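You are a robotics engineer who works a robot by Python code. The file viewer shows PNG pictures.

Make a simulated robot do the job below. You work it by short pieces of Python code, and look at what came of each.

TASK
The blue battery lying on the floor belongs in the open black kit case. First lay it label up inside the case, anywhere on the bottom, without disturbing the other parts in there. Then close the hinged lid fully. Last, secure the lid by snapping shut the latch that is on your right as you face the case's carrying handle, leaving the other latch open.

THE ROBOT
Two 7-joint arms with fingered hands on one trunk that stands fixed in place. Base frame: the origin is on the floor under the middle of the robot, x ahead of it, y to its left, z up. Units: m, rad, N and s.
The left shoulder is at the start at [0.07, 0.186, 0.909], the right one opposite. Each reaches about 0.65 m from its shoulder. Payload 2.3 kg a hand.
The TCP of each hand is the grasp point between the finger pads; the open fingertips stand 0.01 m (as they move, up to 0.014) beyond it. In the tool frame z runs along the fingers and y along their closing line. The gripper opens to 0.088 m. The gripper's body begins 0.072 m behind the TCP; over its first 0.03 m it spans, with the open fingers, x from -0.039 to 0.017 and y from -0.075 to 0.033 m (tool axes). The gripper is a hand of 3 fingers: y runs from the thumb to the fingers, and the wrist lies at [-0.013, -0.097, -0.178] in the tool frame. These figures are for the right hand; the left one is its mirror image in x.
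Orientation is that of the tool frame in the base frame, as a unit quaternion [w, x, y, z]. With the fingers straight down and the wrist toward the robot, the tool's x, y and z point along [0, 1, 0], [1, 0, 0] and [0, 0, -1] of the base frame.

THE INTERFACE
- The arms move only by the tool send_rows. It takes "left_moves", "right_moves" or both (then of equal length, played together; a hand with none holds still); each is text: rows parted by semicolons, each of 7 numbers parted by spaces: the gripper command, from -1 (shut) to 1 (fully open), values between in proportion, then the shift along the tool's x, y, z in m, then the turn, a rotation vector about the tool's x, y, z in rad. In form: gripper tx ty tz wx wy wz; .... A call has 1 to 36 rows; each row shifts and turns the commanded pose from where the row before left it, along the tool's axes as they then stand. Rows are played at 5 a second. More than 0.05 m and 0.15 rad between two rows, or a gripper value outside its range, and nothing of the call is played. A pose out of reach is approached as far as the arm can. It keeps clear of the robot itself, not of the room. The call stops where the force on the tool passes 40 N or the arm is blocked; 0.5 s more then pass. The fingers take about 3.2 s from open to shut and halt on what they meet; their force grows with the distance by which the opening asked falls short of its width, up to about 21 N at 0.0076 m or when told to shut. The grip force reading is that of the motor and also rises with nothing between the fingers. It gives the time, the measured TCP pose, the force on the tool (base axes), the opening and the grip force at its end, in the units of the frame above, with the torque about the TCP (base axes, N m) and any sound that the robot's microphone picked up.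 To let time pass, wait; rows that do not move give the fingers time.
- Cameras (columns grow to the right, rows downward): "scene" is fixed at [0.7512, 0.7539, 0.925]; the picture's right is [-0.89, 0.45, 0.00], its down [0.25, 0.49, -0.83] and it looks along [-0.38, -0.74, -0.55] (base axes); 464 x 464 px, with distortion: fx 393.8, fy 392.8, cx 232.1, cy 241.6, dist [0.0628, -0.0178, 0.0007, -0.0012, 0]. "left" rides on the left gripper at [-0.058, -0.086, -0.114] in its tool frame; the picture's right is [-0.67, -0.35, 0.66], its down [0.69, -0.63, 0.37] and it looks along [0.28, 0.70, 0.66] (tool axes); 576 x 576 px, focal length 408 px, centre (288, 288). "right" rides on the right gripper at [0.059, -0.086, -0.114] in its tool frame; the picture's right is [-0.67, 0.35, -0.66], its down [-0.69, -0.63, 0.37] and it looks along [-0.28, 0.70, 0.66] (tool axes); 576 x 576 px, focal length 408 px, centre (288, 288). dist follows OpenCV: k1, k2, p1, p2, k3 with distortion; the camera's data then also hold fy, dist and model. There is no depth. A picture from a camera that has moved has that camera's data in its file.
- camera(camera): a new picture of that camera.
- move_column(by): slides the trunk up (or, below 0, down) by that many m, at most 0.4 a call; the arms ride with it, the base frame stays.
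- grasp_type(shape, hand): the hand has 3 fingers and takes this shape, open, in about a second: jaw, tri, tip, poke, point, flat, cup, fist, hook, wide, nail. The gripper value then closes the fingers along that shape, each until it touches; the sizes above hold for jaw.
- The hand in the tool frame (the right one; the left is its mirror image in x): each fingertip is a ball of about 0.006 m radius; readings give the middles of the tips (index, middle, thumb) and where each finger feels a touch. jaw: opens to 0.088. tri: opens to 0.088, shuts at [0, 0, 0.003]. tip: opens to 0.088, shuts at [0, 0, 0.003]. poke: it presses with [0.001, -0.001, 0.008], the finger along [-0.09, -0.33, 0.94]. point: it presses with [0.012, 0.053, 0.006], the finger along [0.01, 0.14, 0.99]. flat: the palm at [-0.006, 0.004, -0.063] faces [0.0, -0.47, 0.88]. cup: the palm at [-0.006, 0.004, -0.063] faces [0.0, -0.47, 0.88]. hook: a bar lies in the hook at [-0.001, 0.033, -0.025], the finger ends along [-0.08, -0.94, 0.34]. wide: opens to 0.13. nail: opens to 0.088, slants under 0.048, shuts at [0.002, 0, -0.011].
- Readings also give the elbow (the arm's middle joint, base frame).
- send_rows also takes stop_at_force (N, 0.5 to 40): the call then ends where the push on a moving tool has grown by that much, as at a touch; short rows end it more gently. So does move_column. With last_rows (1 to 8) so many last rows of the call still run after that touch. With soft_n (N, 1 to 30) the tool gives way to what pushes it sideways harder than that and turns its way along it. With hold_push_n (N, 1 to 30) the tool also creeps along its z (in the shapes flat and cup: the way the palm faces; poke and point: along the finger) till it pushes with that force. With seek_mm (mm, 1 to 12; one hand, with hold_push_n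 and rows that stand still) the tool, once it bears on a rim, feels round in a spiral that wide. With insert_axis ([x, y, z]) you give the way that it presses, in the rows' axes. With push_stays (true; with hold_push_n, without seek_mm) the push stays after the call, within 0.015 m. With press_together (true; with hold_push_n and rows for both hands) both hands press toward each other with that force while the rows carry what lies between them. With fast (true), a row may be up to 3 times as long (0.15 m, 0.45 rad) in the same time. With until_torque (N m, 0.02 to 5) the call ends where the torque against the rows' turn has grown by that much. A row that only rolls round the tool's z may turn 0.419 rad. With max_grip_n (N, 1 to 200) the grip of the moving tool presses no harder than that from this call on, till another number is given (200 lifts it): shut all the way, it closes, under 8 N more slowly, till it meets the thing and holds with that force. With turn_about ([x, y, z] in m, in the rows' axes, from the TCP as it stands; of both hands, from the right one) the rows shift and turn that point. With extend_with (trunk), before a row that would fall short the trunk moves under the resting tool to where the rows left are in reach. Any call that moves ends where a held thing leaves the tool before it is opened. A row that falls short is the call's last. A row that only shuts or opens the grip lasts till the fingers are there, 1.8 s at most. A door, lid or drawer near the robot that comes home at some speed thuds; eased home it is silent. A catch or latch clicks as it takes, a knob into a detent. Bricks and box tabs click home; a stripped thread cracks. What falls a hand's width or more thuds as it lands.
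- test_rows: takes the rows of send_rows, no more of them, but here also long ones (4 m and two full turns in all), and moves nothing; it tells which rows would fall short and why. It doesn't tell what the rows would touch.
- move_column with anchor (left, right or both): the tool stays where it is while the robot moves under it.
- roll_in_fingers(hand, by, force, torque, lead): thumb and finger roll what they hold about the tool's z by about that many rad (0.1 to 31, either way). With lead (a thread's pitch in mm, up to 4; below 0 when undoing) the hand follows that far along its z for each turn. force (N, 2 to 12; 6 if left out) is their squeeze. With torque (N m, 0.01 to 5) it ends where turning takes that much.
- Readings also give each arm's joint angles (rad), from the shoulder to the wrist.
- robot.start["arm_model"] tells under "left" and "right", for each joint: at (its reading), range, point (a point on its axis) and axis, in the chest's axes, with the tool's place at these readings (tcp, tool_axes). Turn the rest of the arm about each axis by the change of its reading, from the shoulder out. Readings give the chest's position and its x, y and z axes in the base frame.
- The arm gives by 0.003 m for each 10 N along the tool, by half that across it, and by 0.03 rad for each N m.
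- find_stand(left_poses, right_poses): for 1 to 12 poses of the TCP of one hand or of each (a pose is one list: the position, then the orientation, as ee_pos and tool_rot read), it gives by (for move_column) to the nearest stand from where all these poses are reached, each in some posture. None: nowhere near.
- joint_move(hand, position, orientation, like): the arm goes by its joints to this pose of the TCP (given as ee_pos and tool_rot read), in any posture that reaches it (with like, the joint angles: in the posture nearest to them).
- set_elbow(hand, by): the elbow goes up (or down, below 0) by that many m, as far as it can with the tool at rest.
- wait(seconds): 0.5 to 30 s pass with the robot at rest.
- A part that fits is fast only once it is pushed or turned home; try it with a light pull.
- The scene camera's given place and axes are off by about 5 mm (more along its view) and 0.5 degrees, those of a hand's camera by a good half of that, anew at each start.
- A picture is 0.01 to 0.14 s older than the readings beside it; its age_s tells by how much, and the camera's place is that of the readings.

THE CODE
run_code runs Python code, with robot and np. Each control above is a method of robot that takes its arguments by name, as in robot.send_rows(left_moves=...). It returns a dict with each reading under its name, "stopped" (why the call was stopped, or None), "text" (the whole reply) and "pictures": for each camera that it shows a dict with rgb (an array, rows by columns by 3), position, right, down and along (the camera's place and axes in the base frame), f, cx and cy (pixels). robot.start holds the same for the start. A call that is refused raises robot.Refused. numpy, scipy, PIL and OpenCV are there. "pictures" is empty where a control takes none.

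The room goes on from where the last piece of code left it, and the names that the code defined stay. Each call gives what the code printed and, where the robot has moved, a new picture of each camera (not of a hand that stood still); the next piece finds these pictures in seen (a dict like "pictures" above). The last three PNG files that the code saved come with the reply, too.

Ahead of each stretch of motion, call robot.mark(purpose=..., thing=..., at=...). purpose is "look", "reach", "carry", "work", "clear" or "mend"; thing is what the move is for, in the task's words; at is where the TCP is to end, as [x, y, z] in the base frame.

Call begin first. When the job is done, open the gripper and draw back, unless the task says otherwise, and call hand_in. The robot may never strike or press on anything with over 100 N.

Request:
begin()

```text
The code runs in /workdir/runs/start0.
t: 0.0
left_ee_pos: [0.3531, 0.1927, 0.7703]
left_tool_rot: [-0.001, 0.707, 0.707, -0.001]
left_contact_force: [-0.2, 0.6, -0.6]
left_ft_torque: [-0.02, -0.01, -0.02]
left_width: 0.0876
left_finger_force: 0.0
left_shape: jaw
left_fingertips: [[-0.0059, 0.0491, 0.0013], [0.009, 0.0499, 0.0023], [0.0, -0.0496, 0.0007]]
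left_joint angles: [2.936, 0.073, -0.087, 2.473, -0.096, 0.188, -0.017]
left_elbow: [0.1381, 0.2061, 1.1286]
right_ee_pos: [0.3743, -0.15, 0.7627]
right_tool_rot: [-0.001, 0.707, 0.707, -0.001]
right_contact_force: [0.7, -0.3, -0.9]
right_ft_torque: [0.0, 0.02, 0.01]
right_width: 0.0876
right_finger_force: 0.0
right_shape: jaw
right_fingertips: [[0.0052, 0.0491, 0.0019], [-0.0089, 0.0503, 0.0024], [-0.0006, -0.0495, 0.0012]]
right_joint angles: [2.841, -0.068, 0.096, 2.377, 0.206, 0.188, -0.091]
right_elbow: [0.1612, -0.1694, 1.1198]
trunk travel left (down, up): [-0.467, 0.373]
chest position: [0.0028, 0.0002, 0.9095]
chest axes: [[1.0, -0.0004, -0.0034], [0.0004, 1.0, -0.0004], [0.0034, 0.0004, 1.0]]
at 0 s; pictures: scene, right, left
```

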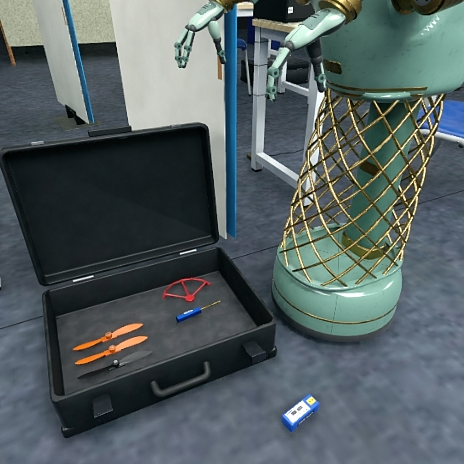

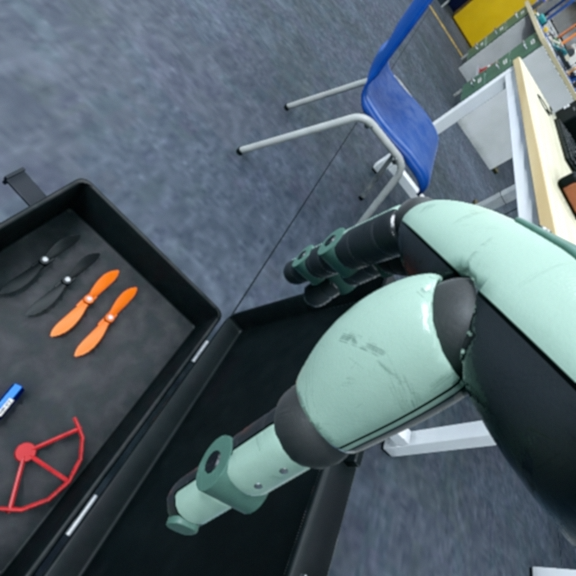

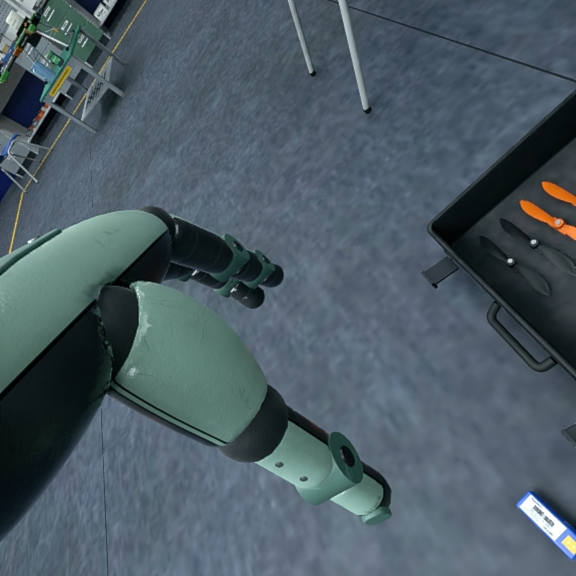

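```python
import numpy as np, cv2
from PIL import Image
S=robot.start
for k,v in S.items():
    if k not in('pictures','text'): print(k,v)
for k,p in S['pictures'].items():
    print(k,{a:(b if a!='rgb' else b.shape) for a,b in p.items()})
def zoom(p,box,name,s=4,grid=20,gamma=1.0):
    im=p['rgb'][box[1]:box[3],box[0]:box[2]]
    im=(255*(im/255.)**gamma).astype(np.uint8)
    im=cv2.resize(im,None,fx=s,fy=s,interpolation=cv2.INTER_CUBIC)
    im=np.ascontiguousarray(im)
    if grid:
        for x in range((box[0]//grid+1)*grid,box[2],grid):
            X=int((x-box[0]+0.5)*s); cv2.line(im,(X,0),(X,8),(255,255,0),1); cv2.putText(im,str(x),(X-12,20),0,0.35,(255,255,0),1)
        for y in range((box[1]//grid+1)*grid,box[3],grid):
            Y=int((y-box[1]+0.5)*s); cv2.line(im,(0,Y),(8,Y),(255,255,0),1); cv2.putText(im,str(y),(10,Y+4),0,0.35,(255,255,0),1)
    Image.fromarray(im).save(name)
P0=S['pictures']
zoom(P0['scene'],(0,100,340,450),'a.png',3,gamma=0.6)
zoom(P0['left'],(376,80,576,576),'b.png',2,gamma=0.6)
zoom(P0['right'],(0,150,400,576),'c.png',2,gamma=0.6)
```

```text
stopped None
t 0.0
left_ee_pos [0.3531, 0.1927, 0.7703]
left_tool_rot [-0.001, 0.707, 0.707, -0.001]
left_contact_force [-0.2, 0.6, -0.6]
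left_ft_torque [-0.02, -0.01, -0.02]
left_width 0.0876
left_finger_force 0.0
left_shape jaw
left_fingertips [[-0.0059, 0.0491, 0.0013], [0.009, 0.0499, 0.0023], [0.0, -0.0496, 0.0007]]
left_joint angles [2.936, 0.073, -0.087, 2.473, -0.096, 0.188, -0.017]
left_elbow [0.1381, 0.2061, 1.1286]
right_ee_pos [0.3743, -0.15, 0.7627]
right_tool_rot [-0.001, 0.707, 0.707, -0.001]
right_contact_force [0.7, -0.3, -0.9]
right_ft_torque [0.0, 0.02, 0.01]
right_width 0.0876
right_finger_force 0.0
right_shape jaw
right_fingertips [[0.0052, 0.0491, 0.0019], [-0.0089, 0.0503, 0.0024], [-0.0006, -0.0495, 0.0012]]
right_joint angles [2.841, -0.068, 0.096, 2.377, 0.206, 0.188, -0.091]
right_elbow [0.1612, -0.1694, 1.1198]
trunk travel left (down, up) [-0.467, 0.373]
chest position [0.0028, 0.0002, 0.9095]
chest axes [[1.0, -0.0004, -0.0034], [0.0004, 1.0, -0.0004], [0.0034, 0.0004, 1.0]]
arm_model {'left': {'at': [2.93512, 0.07295, -0.08674, 2.47243, -0.09599, 0.18832, -0.0178], 'range': [[-1.15192, 2.96706], [-0.40143, 2.56563], [-2.56563, 2.56563], [0.03491, 2.51327], [-2.86234, 2.86234], [-2.00713, 2.00713], [-3.00197, 3.00197]], 'point': [[0.0669, 0.1319, 0.0], [0.0669, 0.1856, 0.0], [0.0807, 0.1906, 0.0671], [0.1354, 0.2042, 0.2188], [0.186, 0.2066, 0.1685], [0.2502, 0.2061, 0.04], [0.2836, 0.2061, -0.0037]], 'axis': [[0.0, -1.0, -0.0004], [-0.9795, -0.0001, 0.2016], [-0.2011, -0.0725, -0.9769], [-0.0995, 0.9936, -0.0533], [-0.4468, 0.0033, 0.8946], [0.0138, -0.9998, 0.0105], [-0.6063, 0.0, 0.7952]], 'slides': [False, False, False, False, False, False, False], 'tcp': [0.3481, 0.1934, -0.1373], 'tool_axes': [[0.0004, 1.0, 0.0003], [1.0, -0.0004, 0.0057], [0.0057, 0.0003, -1.0]]}, 'right': {'at': [2.8414, -0.06789, 0.09529, 2.37696, 0.2056, 0.1885, -0.09111], 'range': [[-1.15192, 2.96706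], [-0.40143, 2.56563], [-2.56563, 2.56563], [0.03491, 2.51327], [-2.86234, 2.86234], [-2.00713, 2.00713], [-3.00197, 3.00197]], 'point': [[0.0669, -0.1325, -0.0001], [0.0669, -0.1863, -0.0001], [0.087, -0.1816, 0.0654], [0.1556, -0.1686, 0.2113], [0.2062, -0.1648, 0.1612], [0.2704, -0.1624, 0.0327], [0.3038, -0.1624, -0.011]], 'axis': [[0.0, -1.0, -0.0004], [0.9563, 0.0001, -0.2925], [0.2918, 0.0674, 0.9541], [-0.1107, 0.9932, -0.0363], [0.4471, 0.0171, -0.8943], [-0.0729, -0.9958, -0.0555], [0.6063, -0.0001, -0.7952]], 'slides': [False, False, False, False, False, False, False], 'tcp': [0.3683, -0.1497, -0.1446], 'tool_axes': [[0.0005, 1.0, 0.0003], [1.0, -0.0005, 0.0056], [0.0056, 0.0003, -1.0]]}}
scene {'position': array([0.7512, 0.7539, 0.925 ]), 'right': array([-0.8917,  0.4526,  0.    ]), 'down': array([ 0.2508,  0.4941, -0.8324]), 'along': array([-0.3768, -0.7423, -0.5541]), 'f': 393.8, 'cx': 232.1, 'cy': 241.6, 'fy': 392.8, 'dist': array([ 0.0628, -0.0178,  0.0007, -0.0012,  0.    ]), 'model': 'radial', 'age_s': 0.046, 'rgb': (464, 464, 3)}
right {'position': array([ 0.2873, -0.0887,  0.8772]), 'right': array([ 0.3491, -0.6697,  0.6555]), 'down': array([-0.6294, -0.6858, -0.3653]), 'along': array([ 0.6941, -0.2851, -0.6609]), 'f': 407.5, 'cx': 288.0, 'cy': 288.0, 'age_s': 0.033, 'rgb': (576, 576, 3)}
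left {'position': array([0.2666, 0.136 , 0.8853]), 'right': array([-0.3503, -0.6701, -0.6545]), 'down': array([-0.6287,  0.6861, -0.366 ]), 'along': array([ 0.6942,  0.2834, -0.6616]), 'f': 407.5, 'cx': 288.0, 'cy': 288.0, 'age_s': 0.018, 'rgb': (576, 576, 3)}
at 0 s; pictures: a.png, b.png, c.png
```

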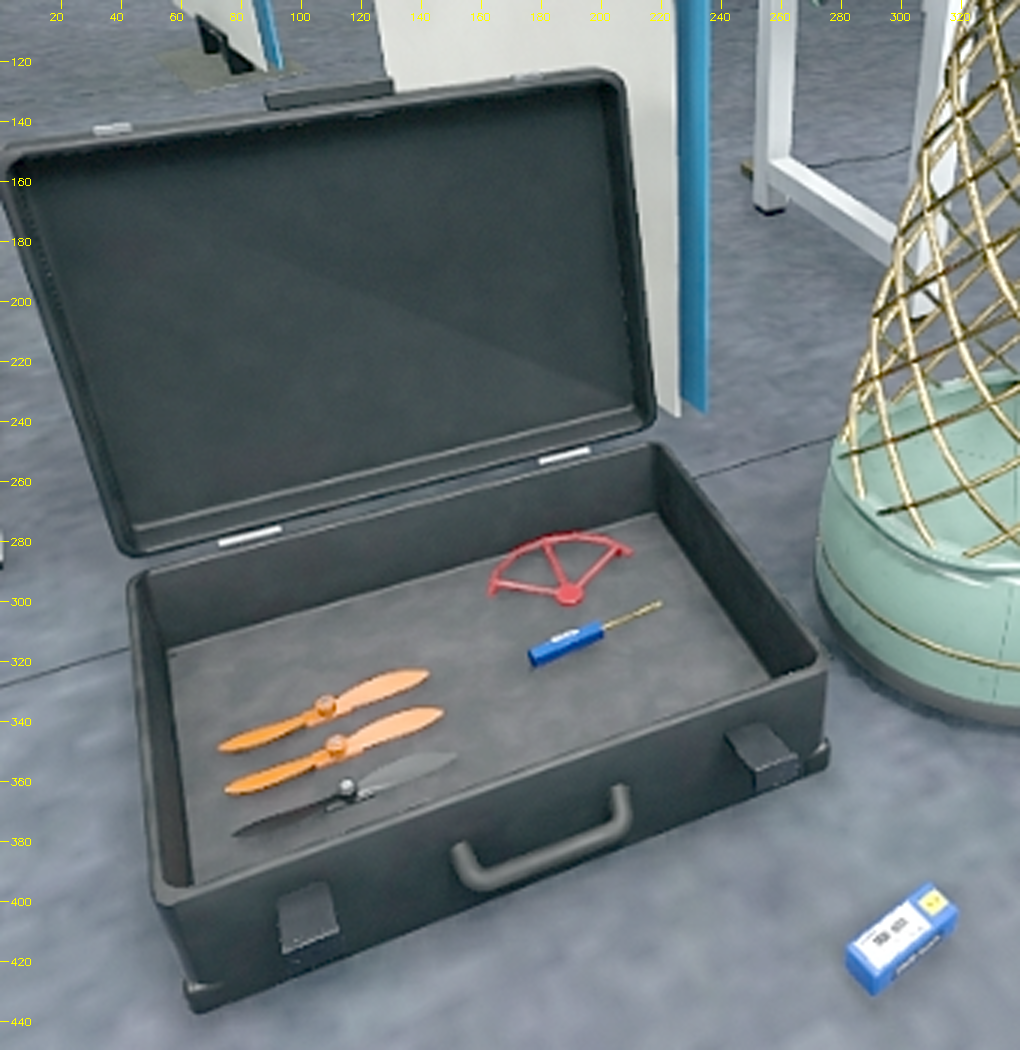

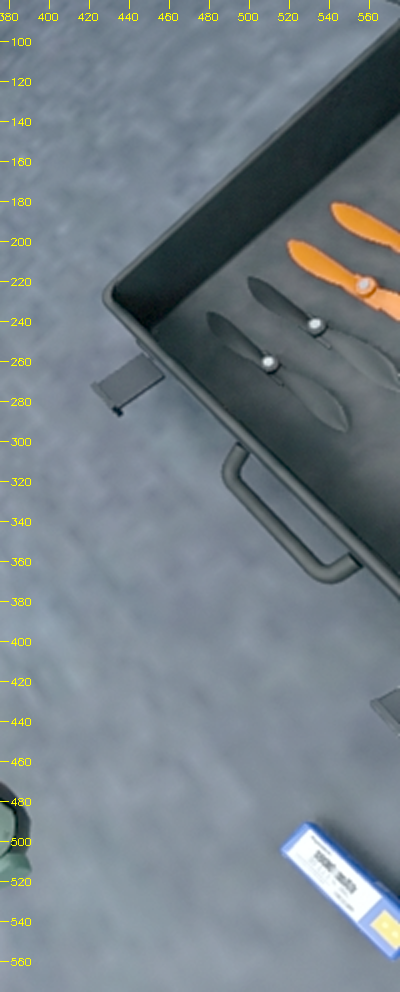

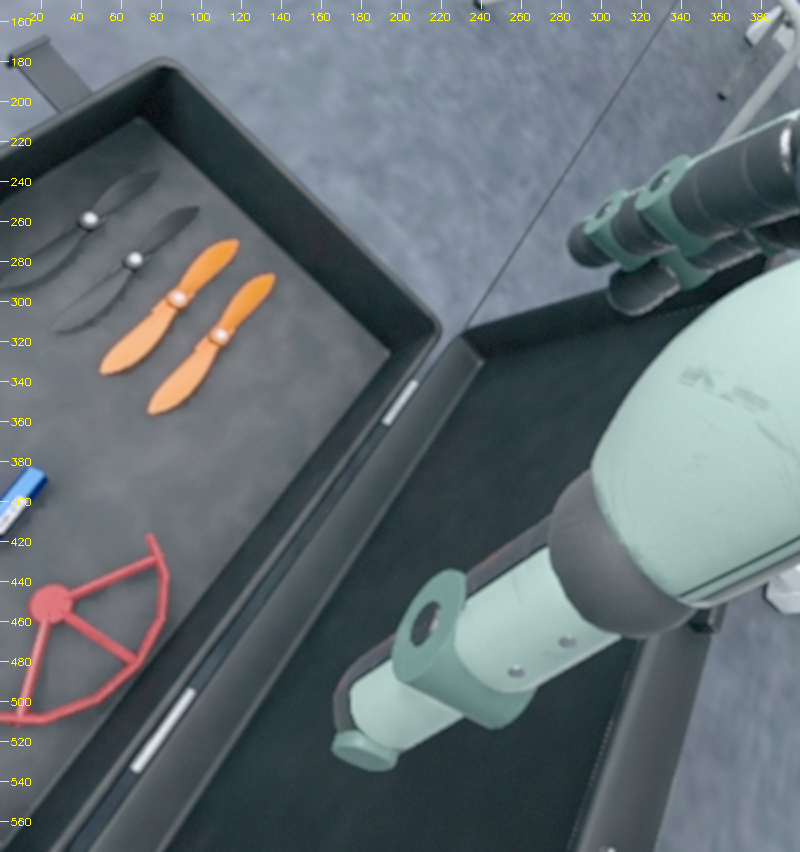

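```python
from scipy.spatial.transform import Rotation as Rot, Slerp
np.set_printoptions(precision=4,suppress=True,linewidth=150)
def camM(p):
    return np.array([p['right'],p['down'],p['along']]).T
def camK(p):
    return np.array([[p['f'],0,p['cx']],[0,p.get('fy',p['f']),p['cy']],[0,0,1.]]),np.array(p.get('dist',np.zeros(5)),float)
def ray(p,u,v):
    K,D=camK(p)
    x=cv2.undistortPoints(np.array([[[u,v]]],float),K,D)[0,0]
    d=camM(p)@np.array([x[0],x[1],1]); return np.array(p['position']),d/np.linalg.norm(d)
def onz(p,u,v,z):
    o,d=ray(p,u,v); return o+d*(z-o[2])/d[2]
def proj(p,X):
    X=np.atleast_2d(np.array(X,float)); K,D=camK(p)
    c=(X-np.array(p['position']))@camM(p)
    return cv2.projectPoints(c,np.zeros(3),np.zeros(3),K,D)[0][:,0]
def tri(*obs):
    A=np.zeros((3,3));b=np.zeros(3);L=[]
    for p,u,v in obs:
        o,d=ray(p,u,v);M=np.eye(3)-np.outer(d,d);A+=M;b+=M@o;L.append((M,o))
    X=np.linalg.solve(A,b)
    return X,[round(float(np.linalg.norm(M@(X-o))),4) for M,o in L]
sc,lf,rt=P0['scene'],P0['left'],P0['right']
print('orange hub1',tri((sc,108,334.5),(rt,110,316.5)))
print('orange hub2',tri((sc,111.7,348),(rt,89,298.5),(lf,557.5,222.5)))
print('black hub',tri((sc,115.5,362),(rt,67,279.5),(lf,534,242)))
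print('front far corner',tri((sc,52.5,400),(rt,81,179),(lf,428,227)))
print('back far corner',tri((sc,43,291),(rt,220,314)))
print('hinge far',tri((sc,73,280.5),(rt,207,341)),tri((sc,93,276),(rt,193,361)))
print('hinge near',tri((sc,179.5,253),(rt,95,495)),tri((sc,196,249.5),(rt,68,534)))
print('red hub',tri((sc,189.5,297.5),(rt,25,452)))
print('battery',onz(sc,300,411,0.03),onz(lf,551,525,0.03))
zoom(sc,(230,310,330,440),'a.png',8,10,gamma=0.6)
zoom(sc,(40,340,160,440),'b.png',8,10,gamma=0.6)
zoom(sc,(0,110,230,180),'c.png',5,10,gamma=0.6)
```

```text
orange hub1 (array([ 0.7036, -0.1234,  0.0674]), [0.0021, 0.0021])
orange hub2 (array([ 0.7065, -0.072 ,  0.0679]), [0.0017, 0.0052, 0.0062])
black hub (array([ 0.7076, -0.0184,  0.0682]), [0.0016, 0.0059, 0.0064])
front far corner (array([0.8517, 0.0986, 0.1514]), [0.0046, 0.0103, 0.0071])
back far corner (array([ 0.836 , -0.2895,  0.1543]), [0.0053, 0.0053])
hinge far (array([ 0.7541, -0.2963,  0.1599]), [0.0024, 0.0024]) (array([ 0.6977, -0.2955,  0.1578]), [0.0013, 0.0013])
hinge near (array([ 0.4186, -0.2856,  0.1612]), [0.0022, 0.0022]) (array([ 0.361 , -0.2855,  0.1579]), [0.0006, 0.0006])
red hub (array([ 0.433 , -0.1757,  0.0567]), [0.0023, 0.0023])
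battery [0.3354 0.3059 0.03  ] [0.3342 0.3008 0.03  ]
at 0 s; pictures: a.png, b.png, c.png
```

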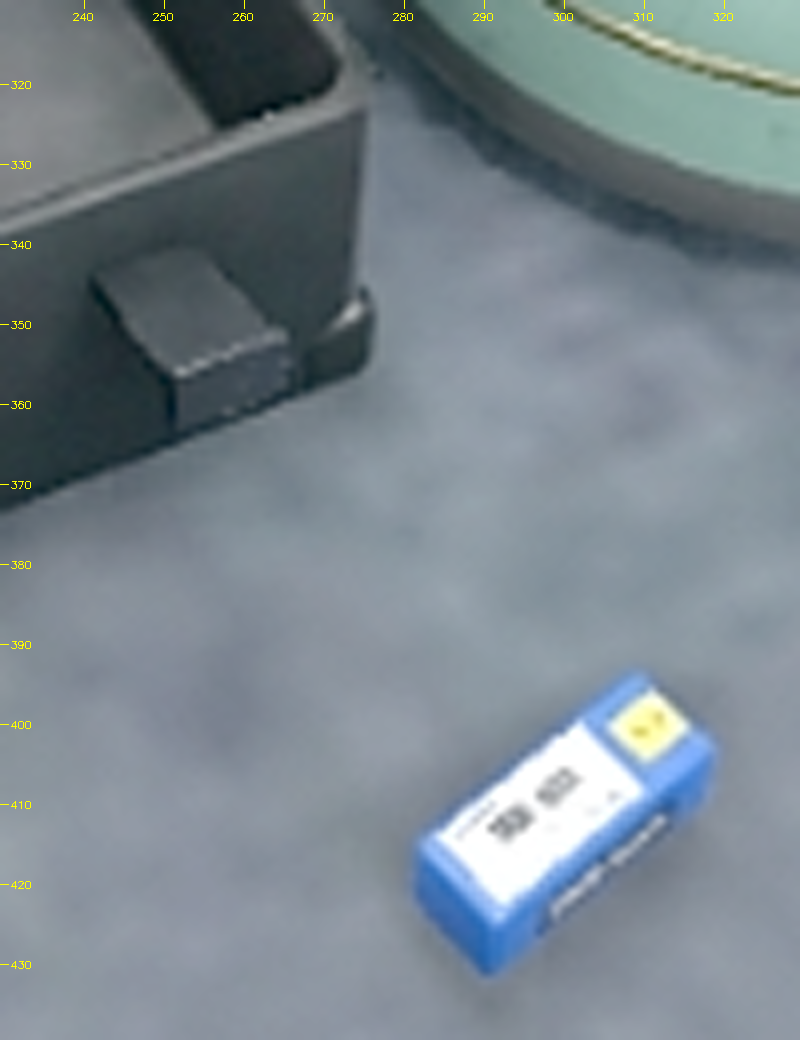

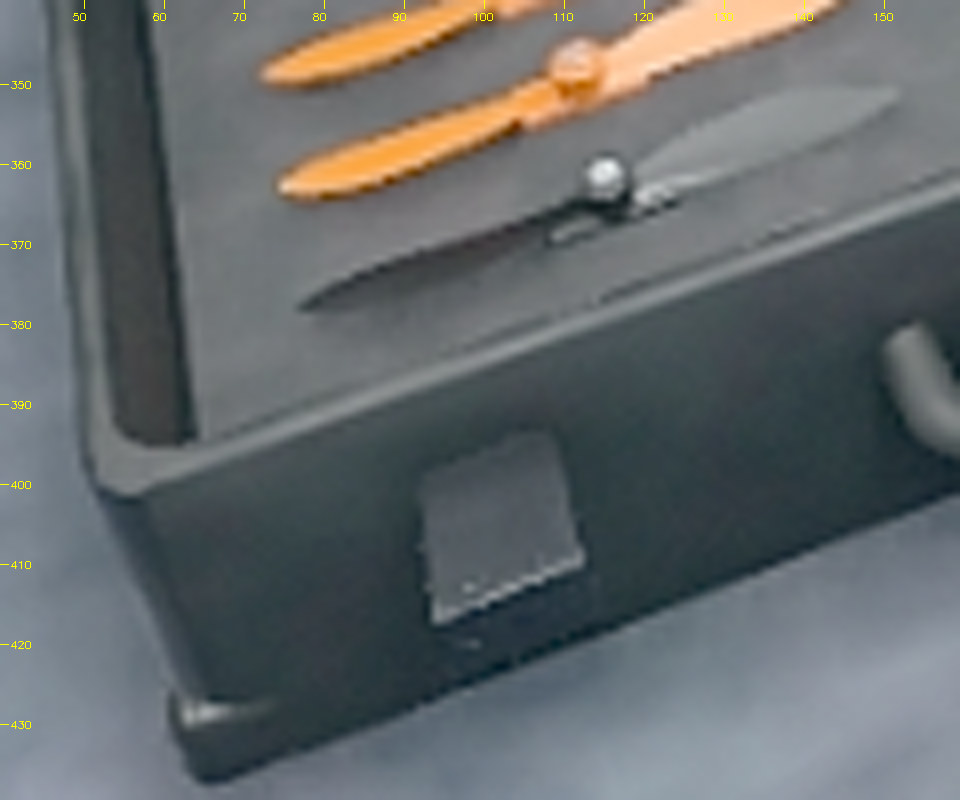

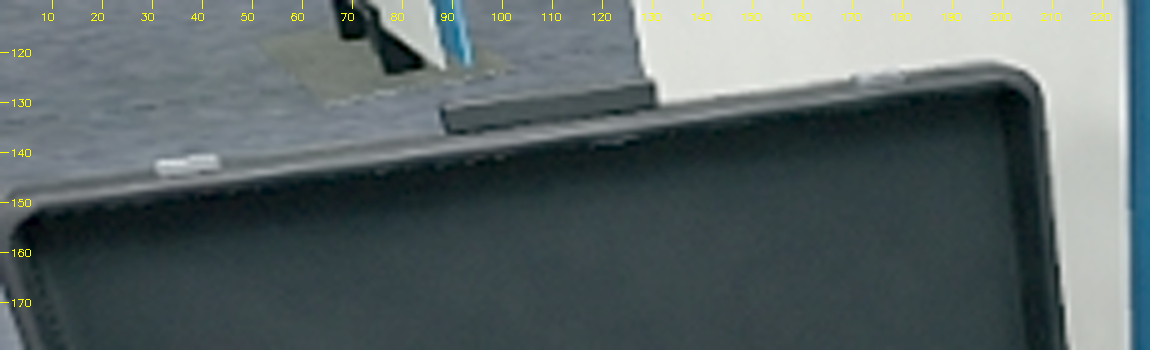

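```python
for z in (0.145,0.15,0.155):
    print(z)
    for n,u,v in [('front far',52.5,401),('front near',275.5,322),('back near',219,247),('back far',42.5,290.5)]:
        print('  ',n,onz(sc,u,v,z))
print('floor corners',onz(sc,65,437,0),onz(sc,276,356,0))
for z in (0.025,0.03,0.035):
    print('bat top',z,[onz(sc,u,v,z) for u,v in [(281.3,415.5),(291,425),(318.7,402.5),(309.5,393.3)]])
print('bat bottom',[onz(sc,u,v,0) for u,v in [(281.5,421.5),(290.5,431.7),(318,409.5)]])
print('latch far tip',tri((sc,94,417),(lf,421.5,272)),tri((sc,112.5,409.5),(lf,436,287)))
print('latch far base',tri((sc,92,399),(lf,446,256.5),(rt,47,197)),tri((sc,109,393),(lf,457.5,268),(rt,28,206)))
print('latch far tip',tri((sc,94,417),(rt,23,168)),tri((sc,112.5,409.5),(rt,4,177)))
print('latch near tip',tri((sc,251.3,356.3),(lf,561.5,430.5)))
print('handle',tri((sc,160,394),(lf,489,316)),tri((sc,207,375),(lf,541,368)))
zoom(rt,(200,280,420,576),'a.png',4,20,gamma=0.5)
zoom(lf,(400,210,500,310),'b.png',8,10,gamma=0.6)
zoom(rt,(0,150,100,230),'c.png',8,10,gamma=0.6)
```

```text
0.145
   front far [0.8574 0.0943 0.145 ]
   front near [0.2947 0.1162 0.145 ]
   back near [ 0.2772 -0.2813  0.145 ]
   back far [ 0.8421 -0.3118  0.145 ]
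0.15
   front far [0.8567 0.0985 0.15  ]
   front near [0.2976 0.1203 0.15  ]
   back near [ 0.2802 -0.2746  0.15  ]
   back far [ 0.8416 -0.3049  0.15  ]
0.155
   front far [0.856  0.1027 0.155 ]
   front near [0.3006 0.1244 0.155 ]
   back near [ 0.2832 -0.268   0.155 ]
   back far [ 0.841  -0.2981  0.155 ]
floor corners [0.8612 0.088  0.    ] [0.2822 0.115  0.    ]
bat top 0.025 [array([0.3812, 0.2927, 0.025 ]), array([0.3737, 0.3237, 0.025 ]), array([0.2771, 0.3052, 0.025 ]), array([0.282 , 0.2734, 0.025 ])]
bat top 0.03 [array([0.3832, 0.2953, 0.03  ]), array([0.3758, 0.3261, 0.03  ]), array([0.2797, 0.3077, 0.03  ]), array([0.2846, 0.2761, 0.03  ])]
bat top 0.035 [array([0.3853, 0.2979, 0.035 ]), array([0.3779, 0.3285, 0.035 ]), array([0.2823, 0.3102, 0.035 ]), array([0.2872, 0.2787, 0.035 ])]
bat bottom [array([0.3792, 0.2936, 0.    ]), array([0.374 , 0.3254, 0.    ]), array([0.2778, 0.3079, 0.    ])]
latch far tip (array([0.7867, 0.1693, 0.14  ]), [0.0025, 0.0025]) (array([0.7454, 0.1673, 0.1313]), [0.0017, 0.0017])
latch far base (array([0.7805, 0.1141, 0.1268]), [0.0011, 0.0053, 0.0056]) (array([0.7418, 0.1166, 0.126 ]), [0.0027, 0.0063, 0.0082])
latch far tip (array([0.7818, 0.1749, 0.1408]), [0.0038, 0.0038]) (array([0.7425, 0.1762, 0.1406]), [0.0049, 0.0049])
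latch near tip (array([0.4099, 0.1822, 0.1389]), [0.0025, 0.0025])
handle (array([0.6402, 0.1394, 0.0861]), [0.0056, 0.0056]) (array([0.514 , 0.1392, 0.0794]), [0.0029, 0.0029])
at 0 s; pictures: a.png, b.png, c.png
```

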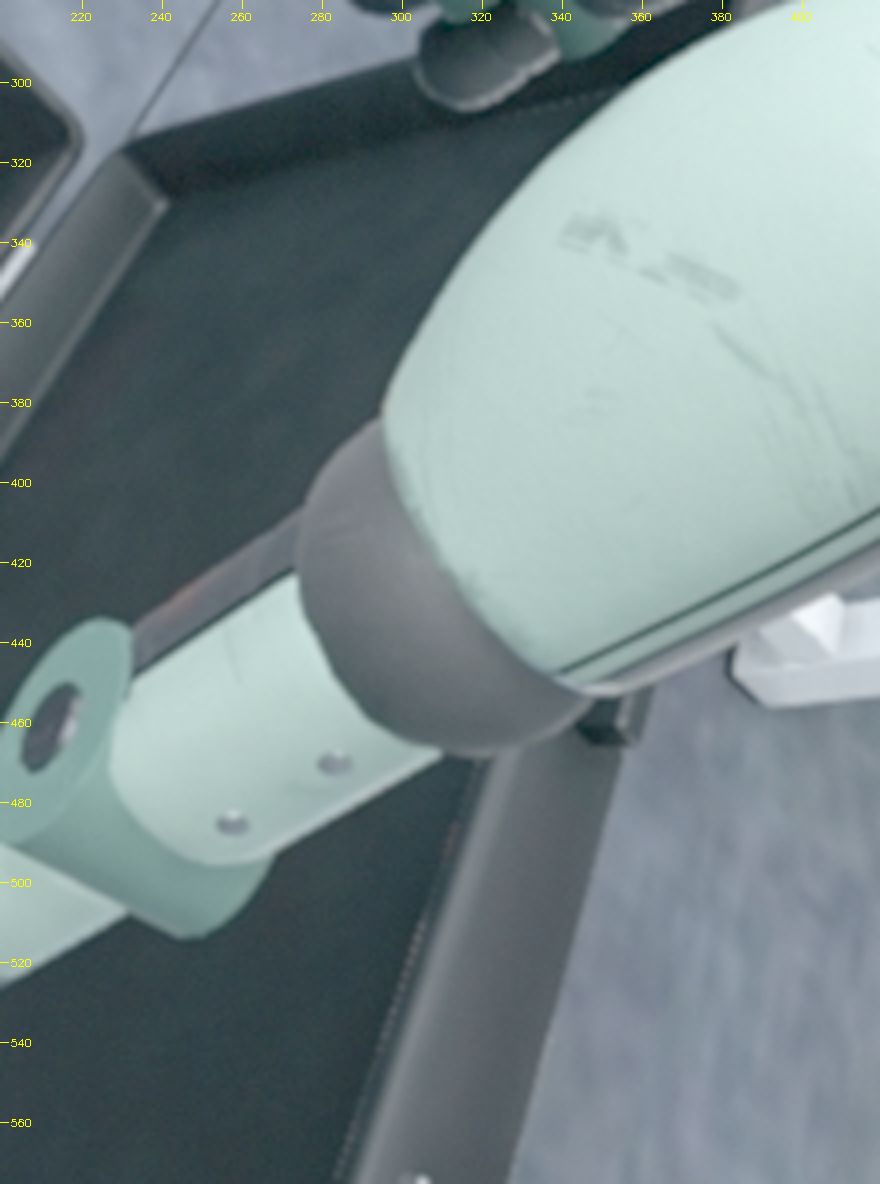

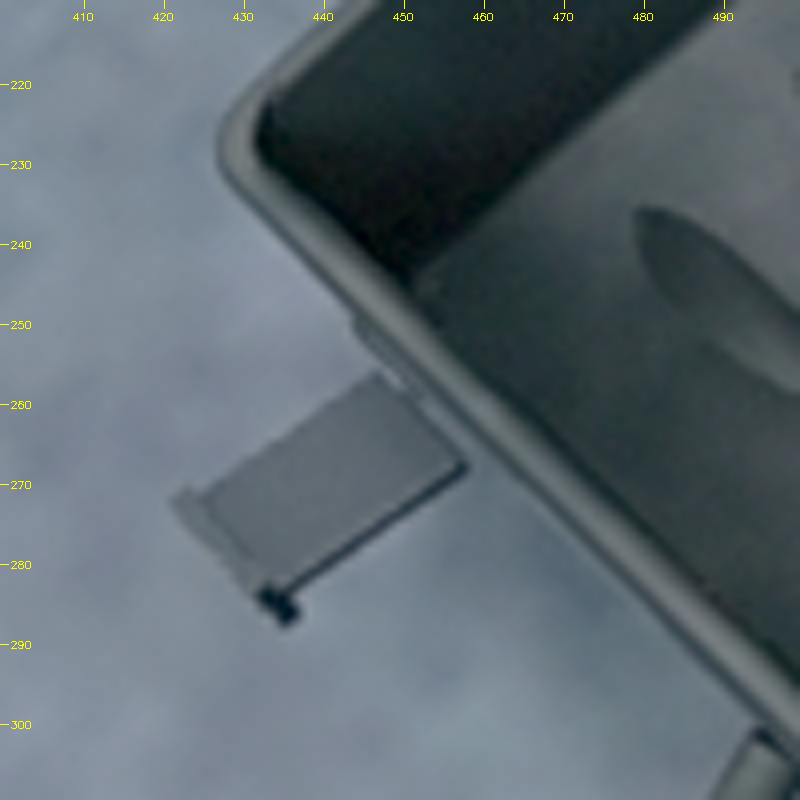

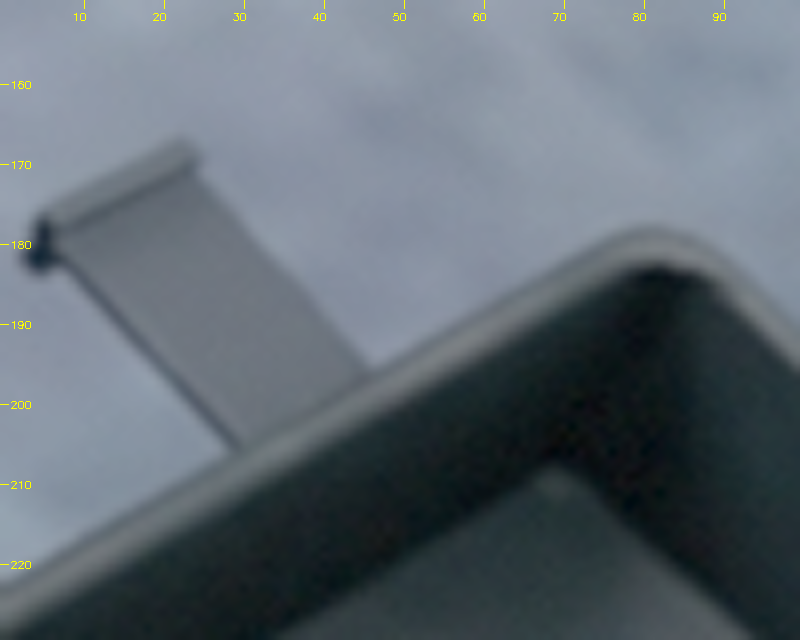

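```python
yaw=np.radians(-2.2)
ex=np.array([np.cos(yaw),np.sin(yaw),0]);ey=np.array([-np.sin(yaw),np.cos(yaw),0]);ez=np.array([0,0,1.])
H=np.array([0.559,-0.291,0.158])
def C(X): X=np.array(X)-H; return np.array([X@ex,X@ey,X@ez])
def onplane(p,u,v,n,X0):
    o,d=ray(p,u,v); return o+d*((X0-o)@n)/(d@n)
for n,u,v,x in [('lid top near',207,124,-0.283),('lid top far',-1,150,0.283),('lid bot near',218,241,-0.283),('lid bot far',41,284,0.283),('catch far',37.5,142,0.19),('catch near',175.5,125,-0.19),('tab far',88,131.5,0.06),('tab near',130.5,126,-0.06),('tab near b',131,130.5,-0.06)]:
    X=onplane(sc,u,v,ex,H+ex*x); c=C(X); print(n,X,c,np.hypot(c[1],c[2]).round(4),np.degrees(np.arctan2(c[2],c[1])).round(1))
for a in [tri((sc,130.5,126),(rt,357,463)),tri((sc,131,130.5),(rt,344,463)),tri((sc,171,125.5),(rt,304,575))]:
    c=C(a[0]);print(a,c,np.hypot(c[1],c[2]).round(4),np.degrees(np.arctan2(c[2],c[1])).round(1))
for z in (0.52,0.53,0.54,0.55):
    print(z,[C(onz(rt,u,v,z)) for u,v in [(288,575),(322,470),(327,575),(355,468)]])
print(robot.find_stand(left_poses=[[0.33,0.3,0.015,0,0.707,0.707,0]]))
import inspect
print([a for a in dir(robot) if not a.startswith('_')])
```

```text
lid top near [ 0.2733 -0.3568  0.5546] [-0.283  -0.0767  0.3966] 0.404 100.9
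lid top far [ 0.8372 -0.4221  0.5417] [ 0.283  -0.1203  0.3837] 0.4021 107.4
lid bot near [ 0.2758 -0.2916  0.1637] [-0.283  -0.0115  0.0057] 0.0128 153.4
lid bot far [ 0.8411 -0.3208  0.163 ] [ 0.283 -0.019  0.005] 0.0196 165.4
catch far [ 0.7438 -0.4291  0.5471] [ 0.19   -0.1309  0.3891] 0.4106 108.6
catch near [ 0.3654 -0.3821  0.5571] [-0.19   -0.0985  0.3991] 0.411 103.9
tab far [ 0.6154 -0.3851  0.5715] [ 0.06   -0.0918  0.4135] 0.4236 102.5
tab near [ 0.4946 -0.4033  0.5655] [-0.06   -0.1146  0.4075] 0.4234 105.7
tab near b [ 0.4945 -0.4061  0.5515] [-0.06   -0.1175  0.3935] 0.4107 106.6
(array([ 0.4975, -0.3904,  0.5695]), [0.0, 0.0]) [-0.0576 -0.1016  0.4115] 0.4239 103.9
(array([ 0.4975, -0.387 ,  0.5561]), [0.0019, 0.0019]) [-0.0578 -0.0983  0.3981] 0.4101 103.9
(array([ 0.3821, -0.3718,  0.5602]), [0.001, 0.001]) [-0.1737 -0.0875  0.4022] 0.4116 102.3
0.52 [array([-0.1703, -0.1031,  0.362 ]), array([-0.0626, -0.1007,  0.362 ]), array([-0.1473, -0.151 ,  0.362 ]), array([-0.0293, -0.148 ,  0.362 ])]
0.53 [array([-0.1733, -0.0949,  0.372 ]), array([-0.0687, -0.0925,  0.372 ]), array([-0.151 , -0.1414,  0.372 ]), array([-0.0363, -0.1385,  0.372 ])]
0.54 [array([-0.1764, -0.0866,  0.382 ]), array([-0.0747, -0.0843,  0.382 ]), array([-0.1547, -0.1318,  0.382 ]), array([-0.0433, -0.1289,  0.382 ])]
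0.55 [array([-0.1794, -0.0784,  0.392 ]), array([-0.0808, -0.0761,  0.392 ]), array([-0.1584, -0.1222,  0.392 ]), array([-0.0503, -0.1194,  0.392 ])]
{'stopped': None, 'text': 'by: -0.4', 'by': -0.4, 'pictures': {}}
['Refused', 'start']
at 0 s; pictures: scene
```

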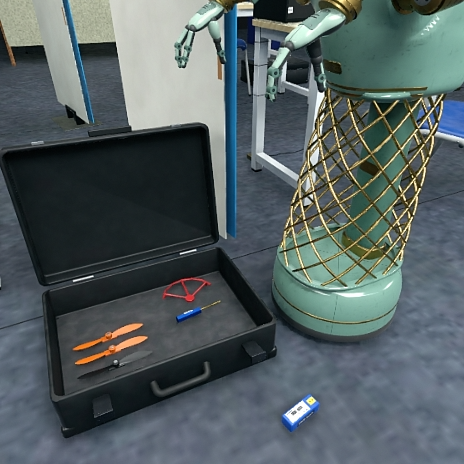

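```python
for z in (0,0.03,0.06,0.1):
    print('panel corner',z,onz(sc,226.5,238.5,z),onz(sc,235.5,237,z),onz(sc,219,234.5,z))
print('table leg',onz(sc,256,170,0),onz(sc,305,205,0))
print('screwdriver',onz(sc,176,319,0.058),onz(sc,220,300.5,0.058))
print('base', onz(sc,335,343,0))
zoom(sc,(20,0,330,260),'a.png',3,20,gamma=0.8)
AM=S['arm_model']
def fk(hand,q,full=False):
    m=AM[hand];R=np.eye(3);t=np.zeros(3);pts=[]
    for i in range(7):
        p=np.array(m['point'][i]);a=np.array(m['axis'][i]);a=a/np.linalg.norm(a)
        pts.append(R@p+t)
        Ri=Rot.from_rotvec(a*(q[i]-m['at'][i])).as_matrix()
        t=t+R@(p-Ri@p);R=R@Ri
    T=R@np.array(m['tcp'])+t; A=R@np.array(m['tool_axes']).T
    return (T,A,np.array(pts)) if full else (T,A)
for e in (0.035,0.2,0.4,0.6,0.8,1.0,2.5):
    q=np.array(AM['left']['at']);q[3]=e
    T,A,pts=fk('left',q,True);print(e,np.linalg.norm(pts[5]-pts[1]))
print(A.T@(pts[5]-T))
```

```text
panel corner 0 [ 0.1327 -0.5176  0.    ] [ 0.0928 -0.5107  0.    ] [ 0.1477 -0.561   0.    ]
panel corner 0.03 [ 0.1528 -0.4764  0.03  ] [ 0.1142 -0.4696  0.03  ] [ 0.1673 -0.5184  0.03  ]
panel corner 0.06 [ 0.1728 -0.4351  0.06  ] [ 0.1355 -0.4286  0.06  ] [ 0.1869 -0.4757  0.06  ]
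panel corner 0.1 [ 0.1996 -0.3801  0.1   ] [ 0.164 -0.374  0.1  ] [ 0.213  -0.4189  0.1   ]
table leg [-0.3435 -1.095   0.    ] [-0.345  -0.6134  0.    ]
screwdriver [ 0.5081 -0.1036  0.058 ] [ 0.3527 -0.1176  0.058 ]
base [0.0954 0.1531 0.    ]
0.035 0.440849818025765
0.2 0.4425113328614135
0.4 0.44049649932325036
0.6 0.43408742724304467
0.8 0.4233484733849955
1.0 0.4083875177902926
2.5 0.1832198619027888
[ 0.0127 -0.0969 -0.1779]
at 0 s; pictures: a.png
```

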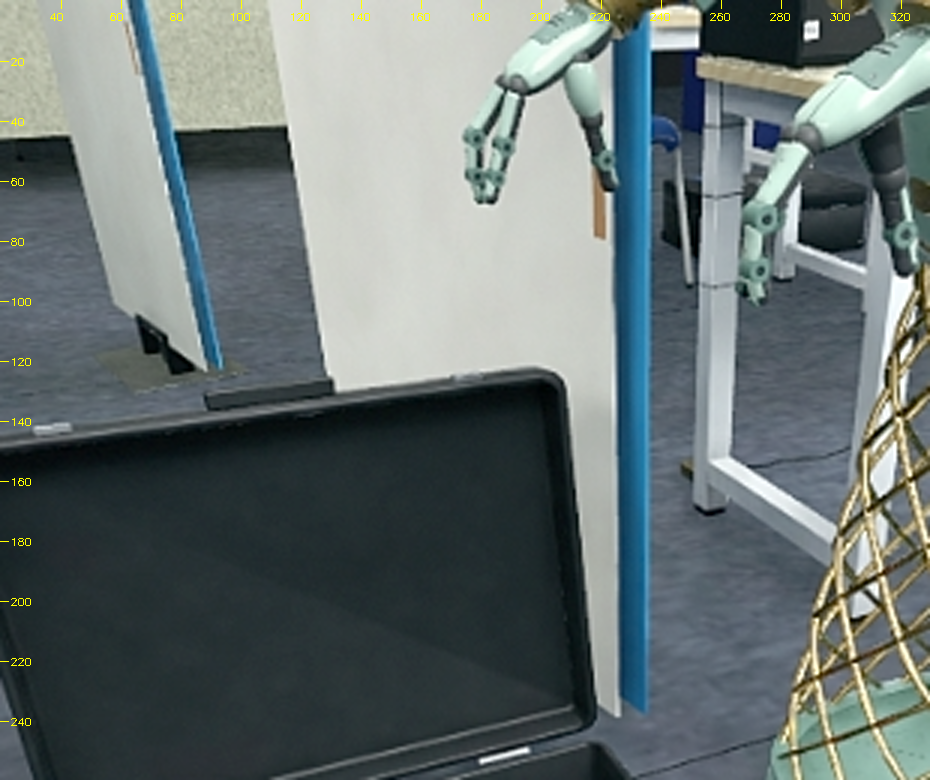

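```python
def Rq(q): return Rot.from_quat([q[1],q[2],q[3],q[0]]).as_matrix()
def qR(R): q=Rot.from_matrix(R).as_quat(); return [float(q[3]),float(q[0]),float(q[1]),float(q[2])]
def rot(ax,deg): ax=np.array(ax,float); return Rot.from_rotvec(ax/np.linalg.norm(ax)*np.radians(deg)).as_matrix()
R0=np.array([[0,1,0],[1,0,0],[0,0,-1.]]).T
def Rdown(yaw,pitch=90):
    # fingers pitched 'pitch' degrees below level, heading yaw
    return rot([0,0,1],yaw)@rot([0,1,0],-(90-pitch))@R0
last=dict(S)
def upd(r,show=True,hands=('left','right')):
    global last
    last.update({k:v for k,v in r.items()})
    if show:
        print('\n'.join(l for l in r['text'].split('\n') if not l.startswith('chest axes') and not any(l.startswith(h) for h in ('left','right') if h not in hands)))
    return r
def pose(h): return np.array(last[h+'_ee_pos']),Rq(last[h+'_tool_rot'])
def rows(start,path):
    p,R=start;out=[]
    for g,p2,R2 in path:
        t=R.T@(np.array(p2)-p);w=Rot.from_matrix(R.T@R2).as_rotvec()
        out.append(' '.join('%.5f'%v for v in [g,*t,*w]));p,R=np.array(p2),R2
    return '; '.join(out)
def gw(w): return float(np.clip(w/0.088*2-1,-1,1))
def bez(P,s):
    P=[np.array(p,float) for p in P]
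    while len(P)>1: P=[a+(b-a)*s for a,b in zip(P,P[1:])]
    return P[0]
def slerp(Ra,Rb,s): return Ra@Rot.from_rotvec(Rot.from_matrix(Ra.T@Rb).as_rotvec()*s).as_matrix()
def ease(s,a=0.25):
    s=float(np.clip(s,0,1));v=1/(1-a)
    return v*s*s/(2*a) if s<a else (1-v*(1-s)**2/(2*a) if s>1-a else v*(s-a/2))
def curve(start,ctrl,Rb,n,g0,g1):
    p,R=start
    return [(g0+(g1-g0)*(i/n),bez([p]+list(ctrl),ease(i/n)),slerp(R,Rb,ease(i/n))) for i in range(1,n+1)]
def maxstep(start,path):
    a=np.array([[float(x) for x in r.split()] for r in rows(start,path).split(';')])
    return len(a),np.linalg.norm(a[:,1:4],axis=1).max().round(4),np.linalg.norm(a[:,4:],axis=1).max().round(3)
robot.mark(purpose='reach',thing='blue battery',at=[0.331,0.301,0.015])
upd(robot.move_column(by=-0.4),False)
r=upd(robot.move_column(by=-0.05))
```

```text
t: 6.5
left_ee_pos: [0.3535, 0.1939, 0.3214]
left_tool_rot: [-0.001, 0.708, 0.706, -0.001]
left_contact_force: [0.5, -0.4, 0.3]
left_ft_torque: [0.02, -0.01, 0.01]
left_width: 0.0876
left_finger_force: 0.1
left_shape: jaw
left_fingertips: [[-0.0059, 0.0491, 0.0013], [0.009, 0.0499, 0.0023], [0.0, -0.0496, 0.0007]]
left_joint angles: [2.934, 0.077, -0.084, 2.463, -0.082, 0.18, -0.031]
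left_elbow: [0.1379, 0.2046, 0.6806]
right_ee_pos: [0.3731, -0.1489, 0.3132]
right_tool_rot: [0.0, 0.706, 0.708, -0.001]
right_contact_force: [0.7, -0.6, -0.6]
right_ft_torque: [-0.01, -0.02, 0.03]
right_width: 0.0876
right_finger_force: 0.1
right_shape: jaw
right_fingertips: [[0.0052, 0.0491, 0.0019], [-0.0089, 0.0503, 0.0024], [-0.0006, -0.0495, 0.0012]]
right_joint angles: [2.838, -0.068, 0.096, 2.37, 0.218, 0.183, -0.103]
right_elbow: [0.1622, -0.1702, 0.6731]
trunk travel left (down, up): [-0.017, 0.823]
chest position: [0.0011, -0.0006, 0.4597]
at 7 s; pictures: scene, right, left
```

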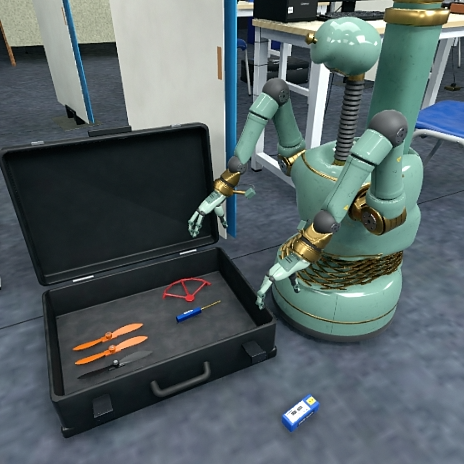

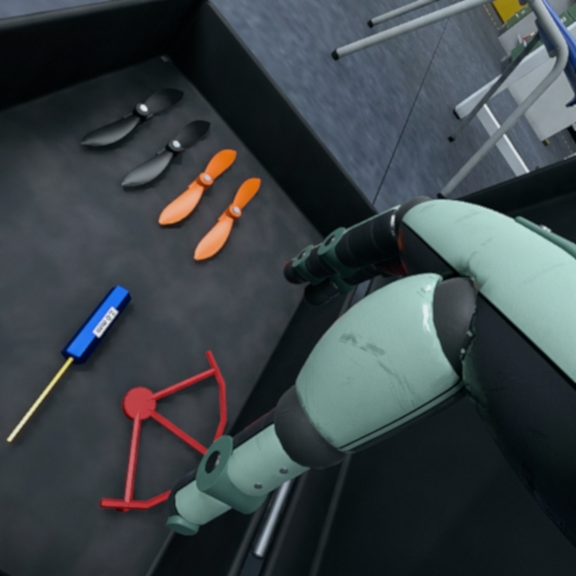

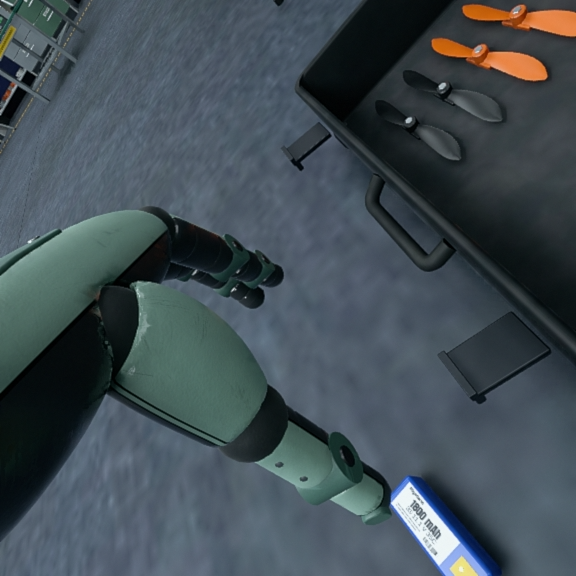

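```python
P1=dict(seen)
l1,r1,s1=P1['left'],P1['right'],P1['scene']
print([onz(l1,u,v,0.028) for u,v in [(388,500),(410,475)]], onz(l1,463,569,0.028), onz(sc,310.5,400,0.028))
print(tri((l1,463,569),(sc,310.5,400),(lf,570,542)))
print('hub', tri((l1,409,121),(r1,142,109)), tri((l1,442,88),(r1,175,145)),tri((l1,479,50),(r1,206,179)),tri((l1,516,11),(r1,235,211)))
print('hub LL', tri((l1,409,121),(lf,510,260.5)), tri((l1,442,88),(lf,534,242)))
print('hub RR', tri((r1,142,109),(rt,45,259)), tri((r1,175,145),(rt,67,279.5)))
print('free', [onz(l1,u,v,0.05) for u,v in [(575,330),(575,200),(575,100)]],[onz(r1,u,v,0.05) for u,v in [(0,120),(0,300),(0,440)]])
zoom(l1,(416,280,576,420),'a.png',6,10,gamma=0.6)
zoom(l1,(376,456,516,576),'b.png',6,10,gamma=0.8)
zoom(s1,(160,60,420,340),'c.png',3,20,gamma=0.8)
```

```text
[array([0.38  , 0.3273, 0.028 ]), array([0.3864, 0.2938, 0.028 ])] [0.3045 0.2957 0.028 ] [0.2929 0.2918 0.028 ]
(array([0.302 , 0.2938, 0.037 ]), [0.0023, 0.0052, 0.0029])
hub (array([0.7005, 0.0349, 0.0706]), [0.0021, 0.0021]) (array([ 0.7036, -0.0183,  0.0661]), [0.0018, 0.0018]) (array([ 0.7001, -0.0729,  0.0675]), [0.0019, 0.0019]) (array([ 0.7014, -0.127 ,  0.0652]), [0.0026, 0.0026])
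hub LL (array([0.7234, 0.0295, 0.0541]), [0.0006, 0.0006]) (array([ 0.7205, -0.0253,  0.0539]), [0.0014, 0.0014])
hub RR (array([0.7116, 0.0401, 0.0579]), [0.0015, 0.0015]) (array([ 0.7069, -0.0157,  0.0605]), [0.0019, 0.0019])
free [array([0.394 , 0.0969, 0.05  ]), array([0.482 , 0.0118, 0.05  ]), array([ 0.5644, -0.0676,  0.05  ])] [array([0.5609, 0.093 , 0.05  ]), array([ 0.4289, -0.0338,  0.05  ]), array([ 0.3496, -0.1099,  0.05  ])]
at 7 s; pictures: a.png, b.png, c.png
```

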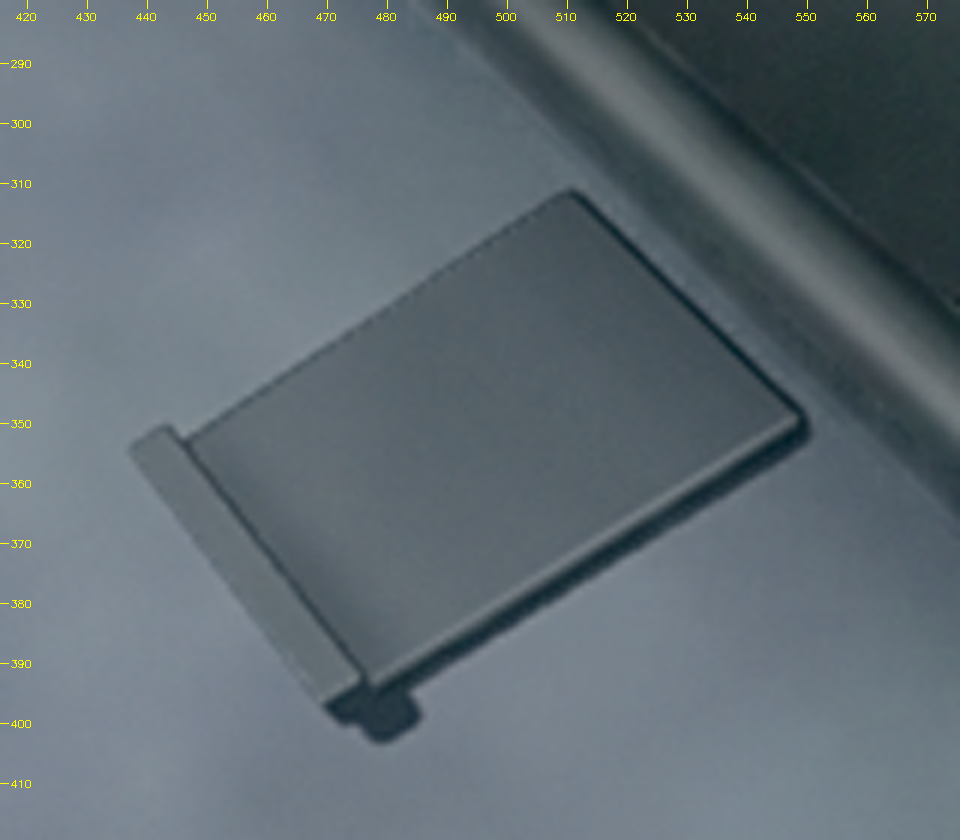

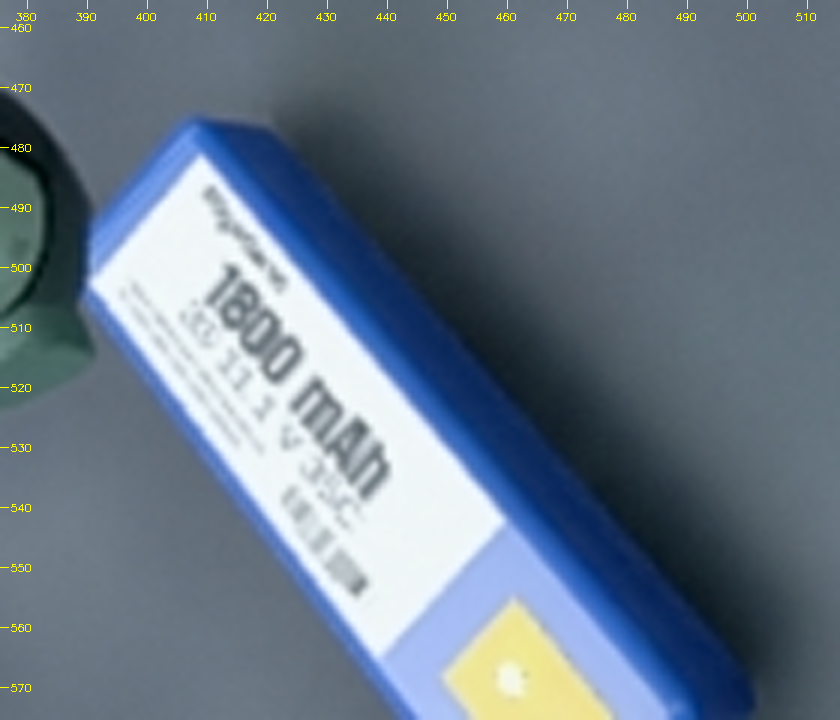

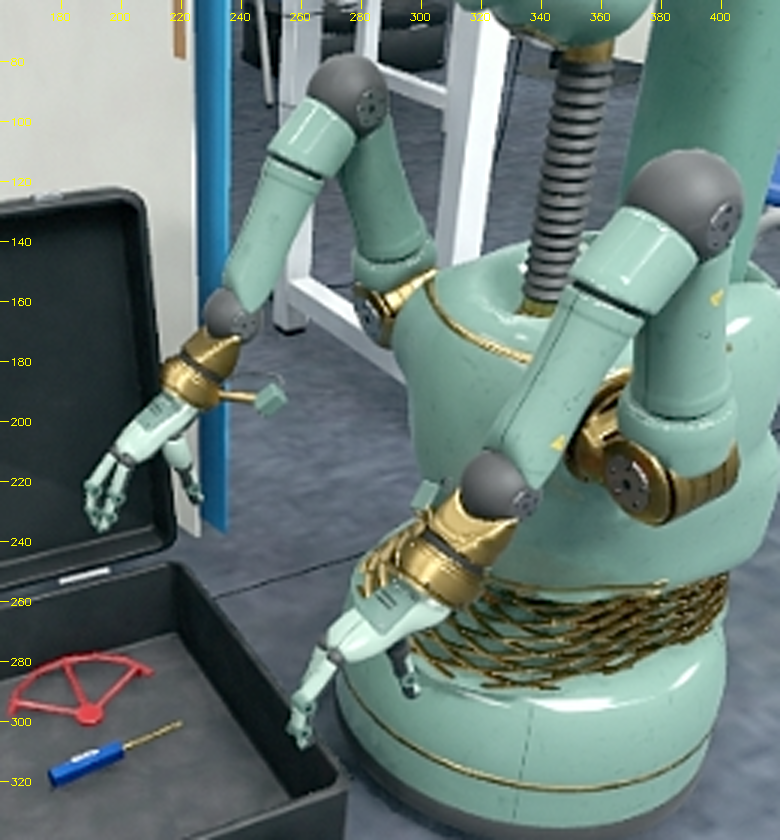

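```python
Rb=Rdown(-79)
st=pose('left')
path=curve(st,[[0.338,0.295,0.29],[0.335,0.301,0.16],[0.335,0.301,0.06]],Rb,15,1,gw(0.066))
print(maxstep(st,path))
t=robot.test_rows(left_moves=rows(st,path+[(gw(0.066),[0.335,0.301,0.016],Rb)]));print(t['text'])
```

```text
(15, np.float64(0.0286), np.float64(0.122))
every row is in reach
left fingertips at the last pose, as now bent (base frame): [[0.339, 0.252, 0.013], [0.353, 0.254, 0.012], [0.325, 0.35, 0.014]]
at 7 s; pictures: scene
```

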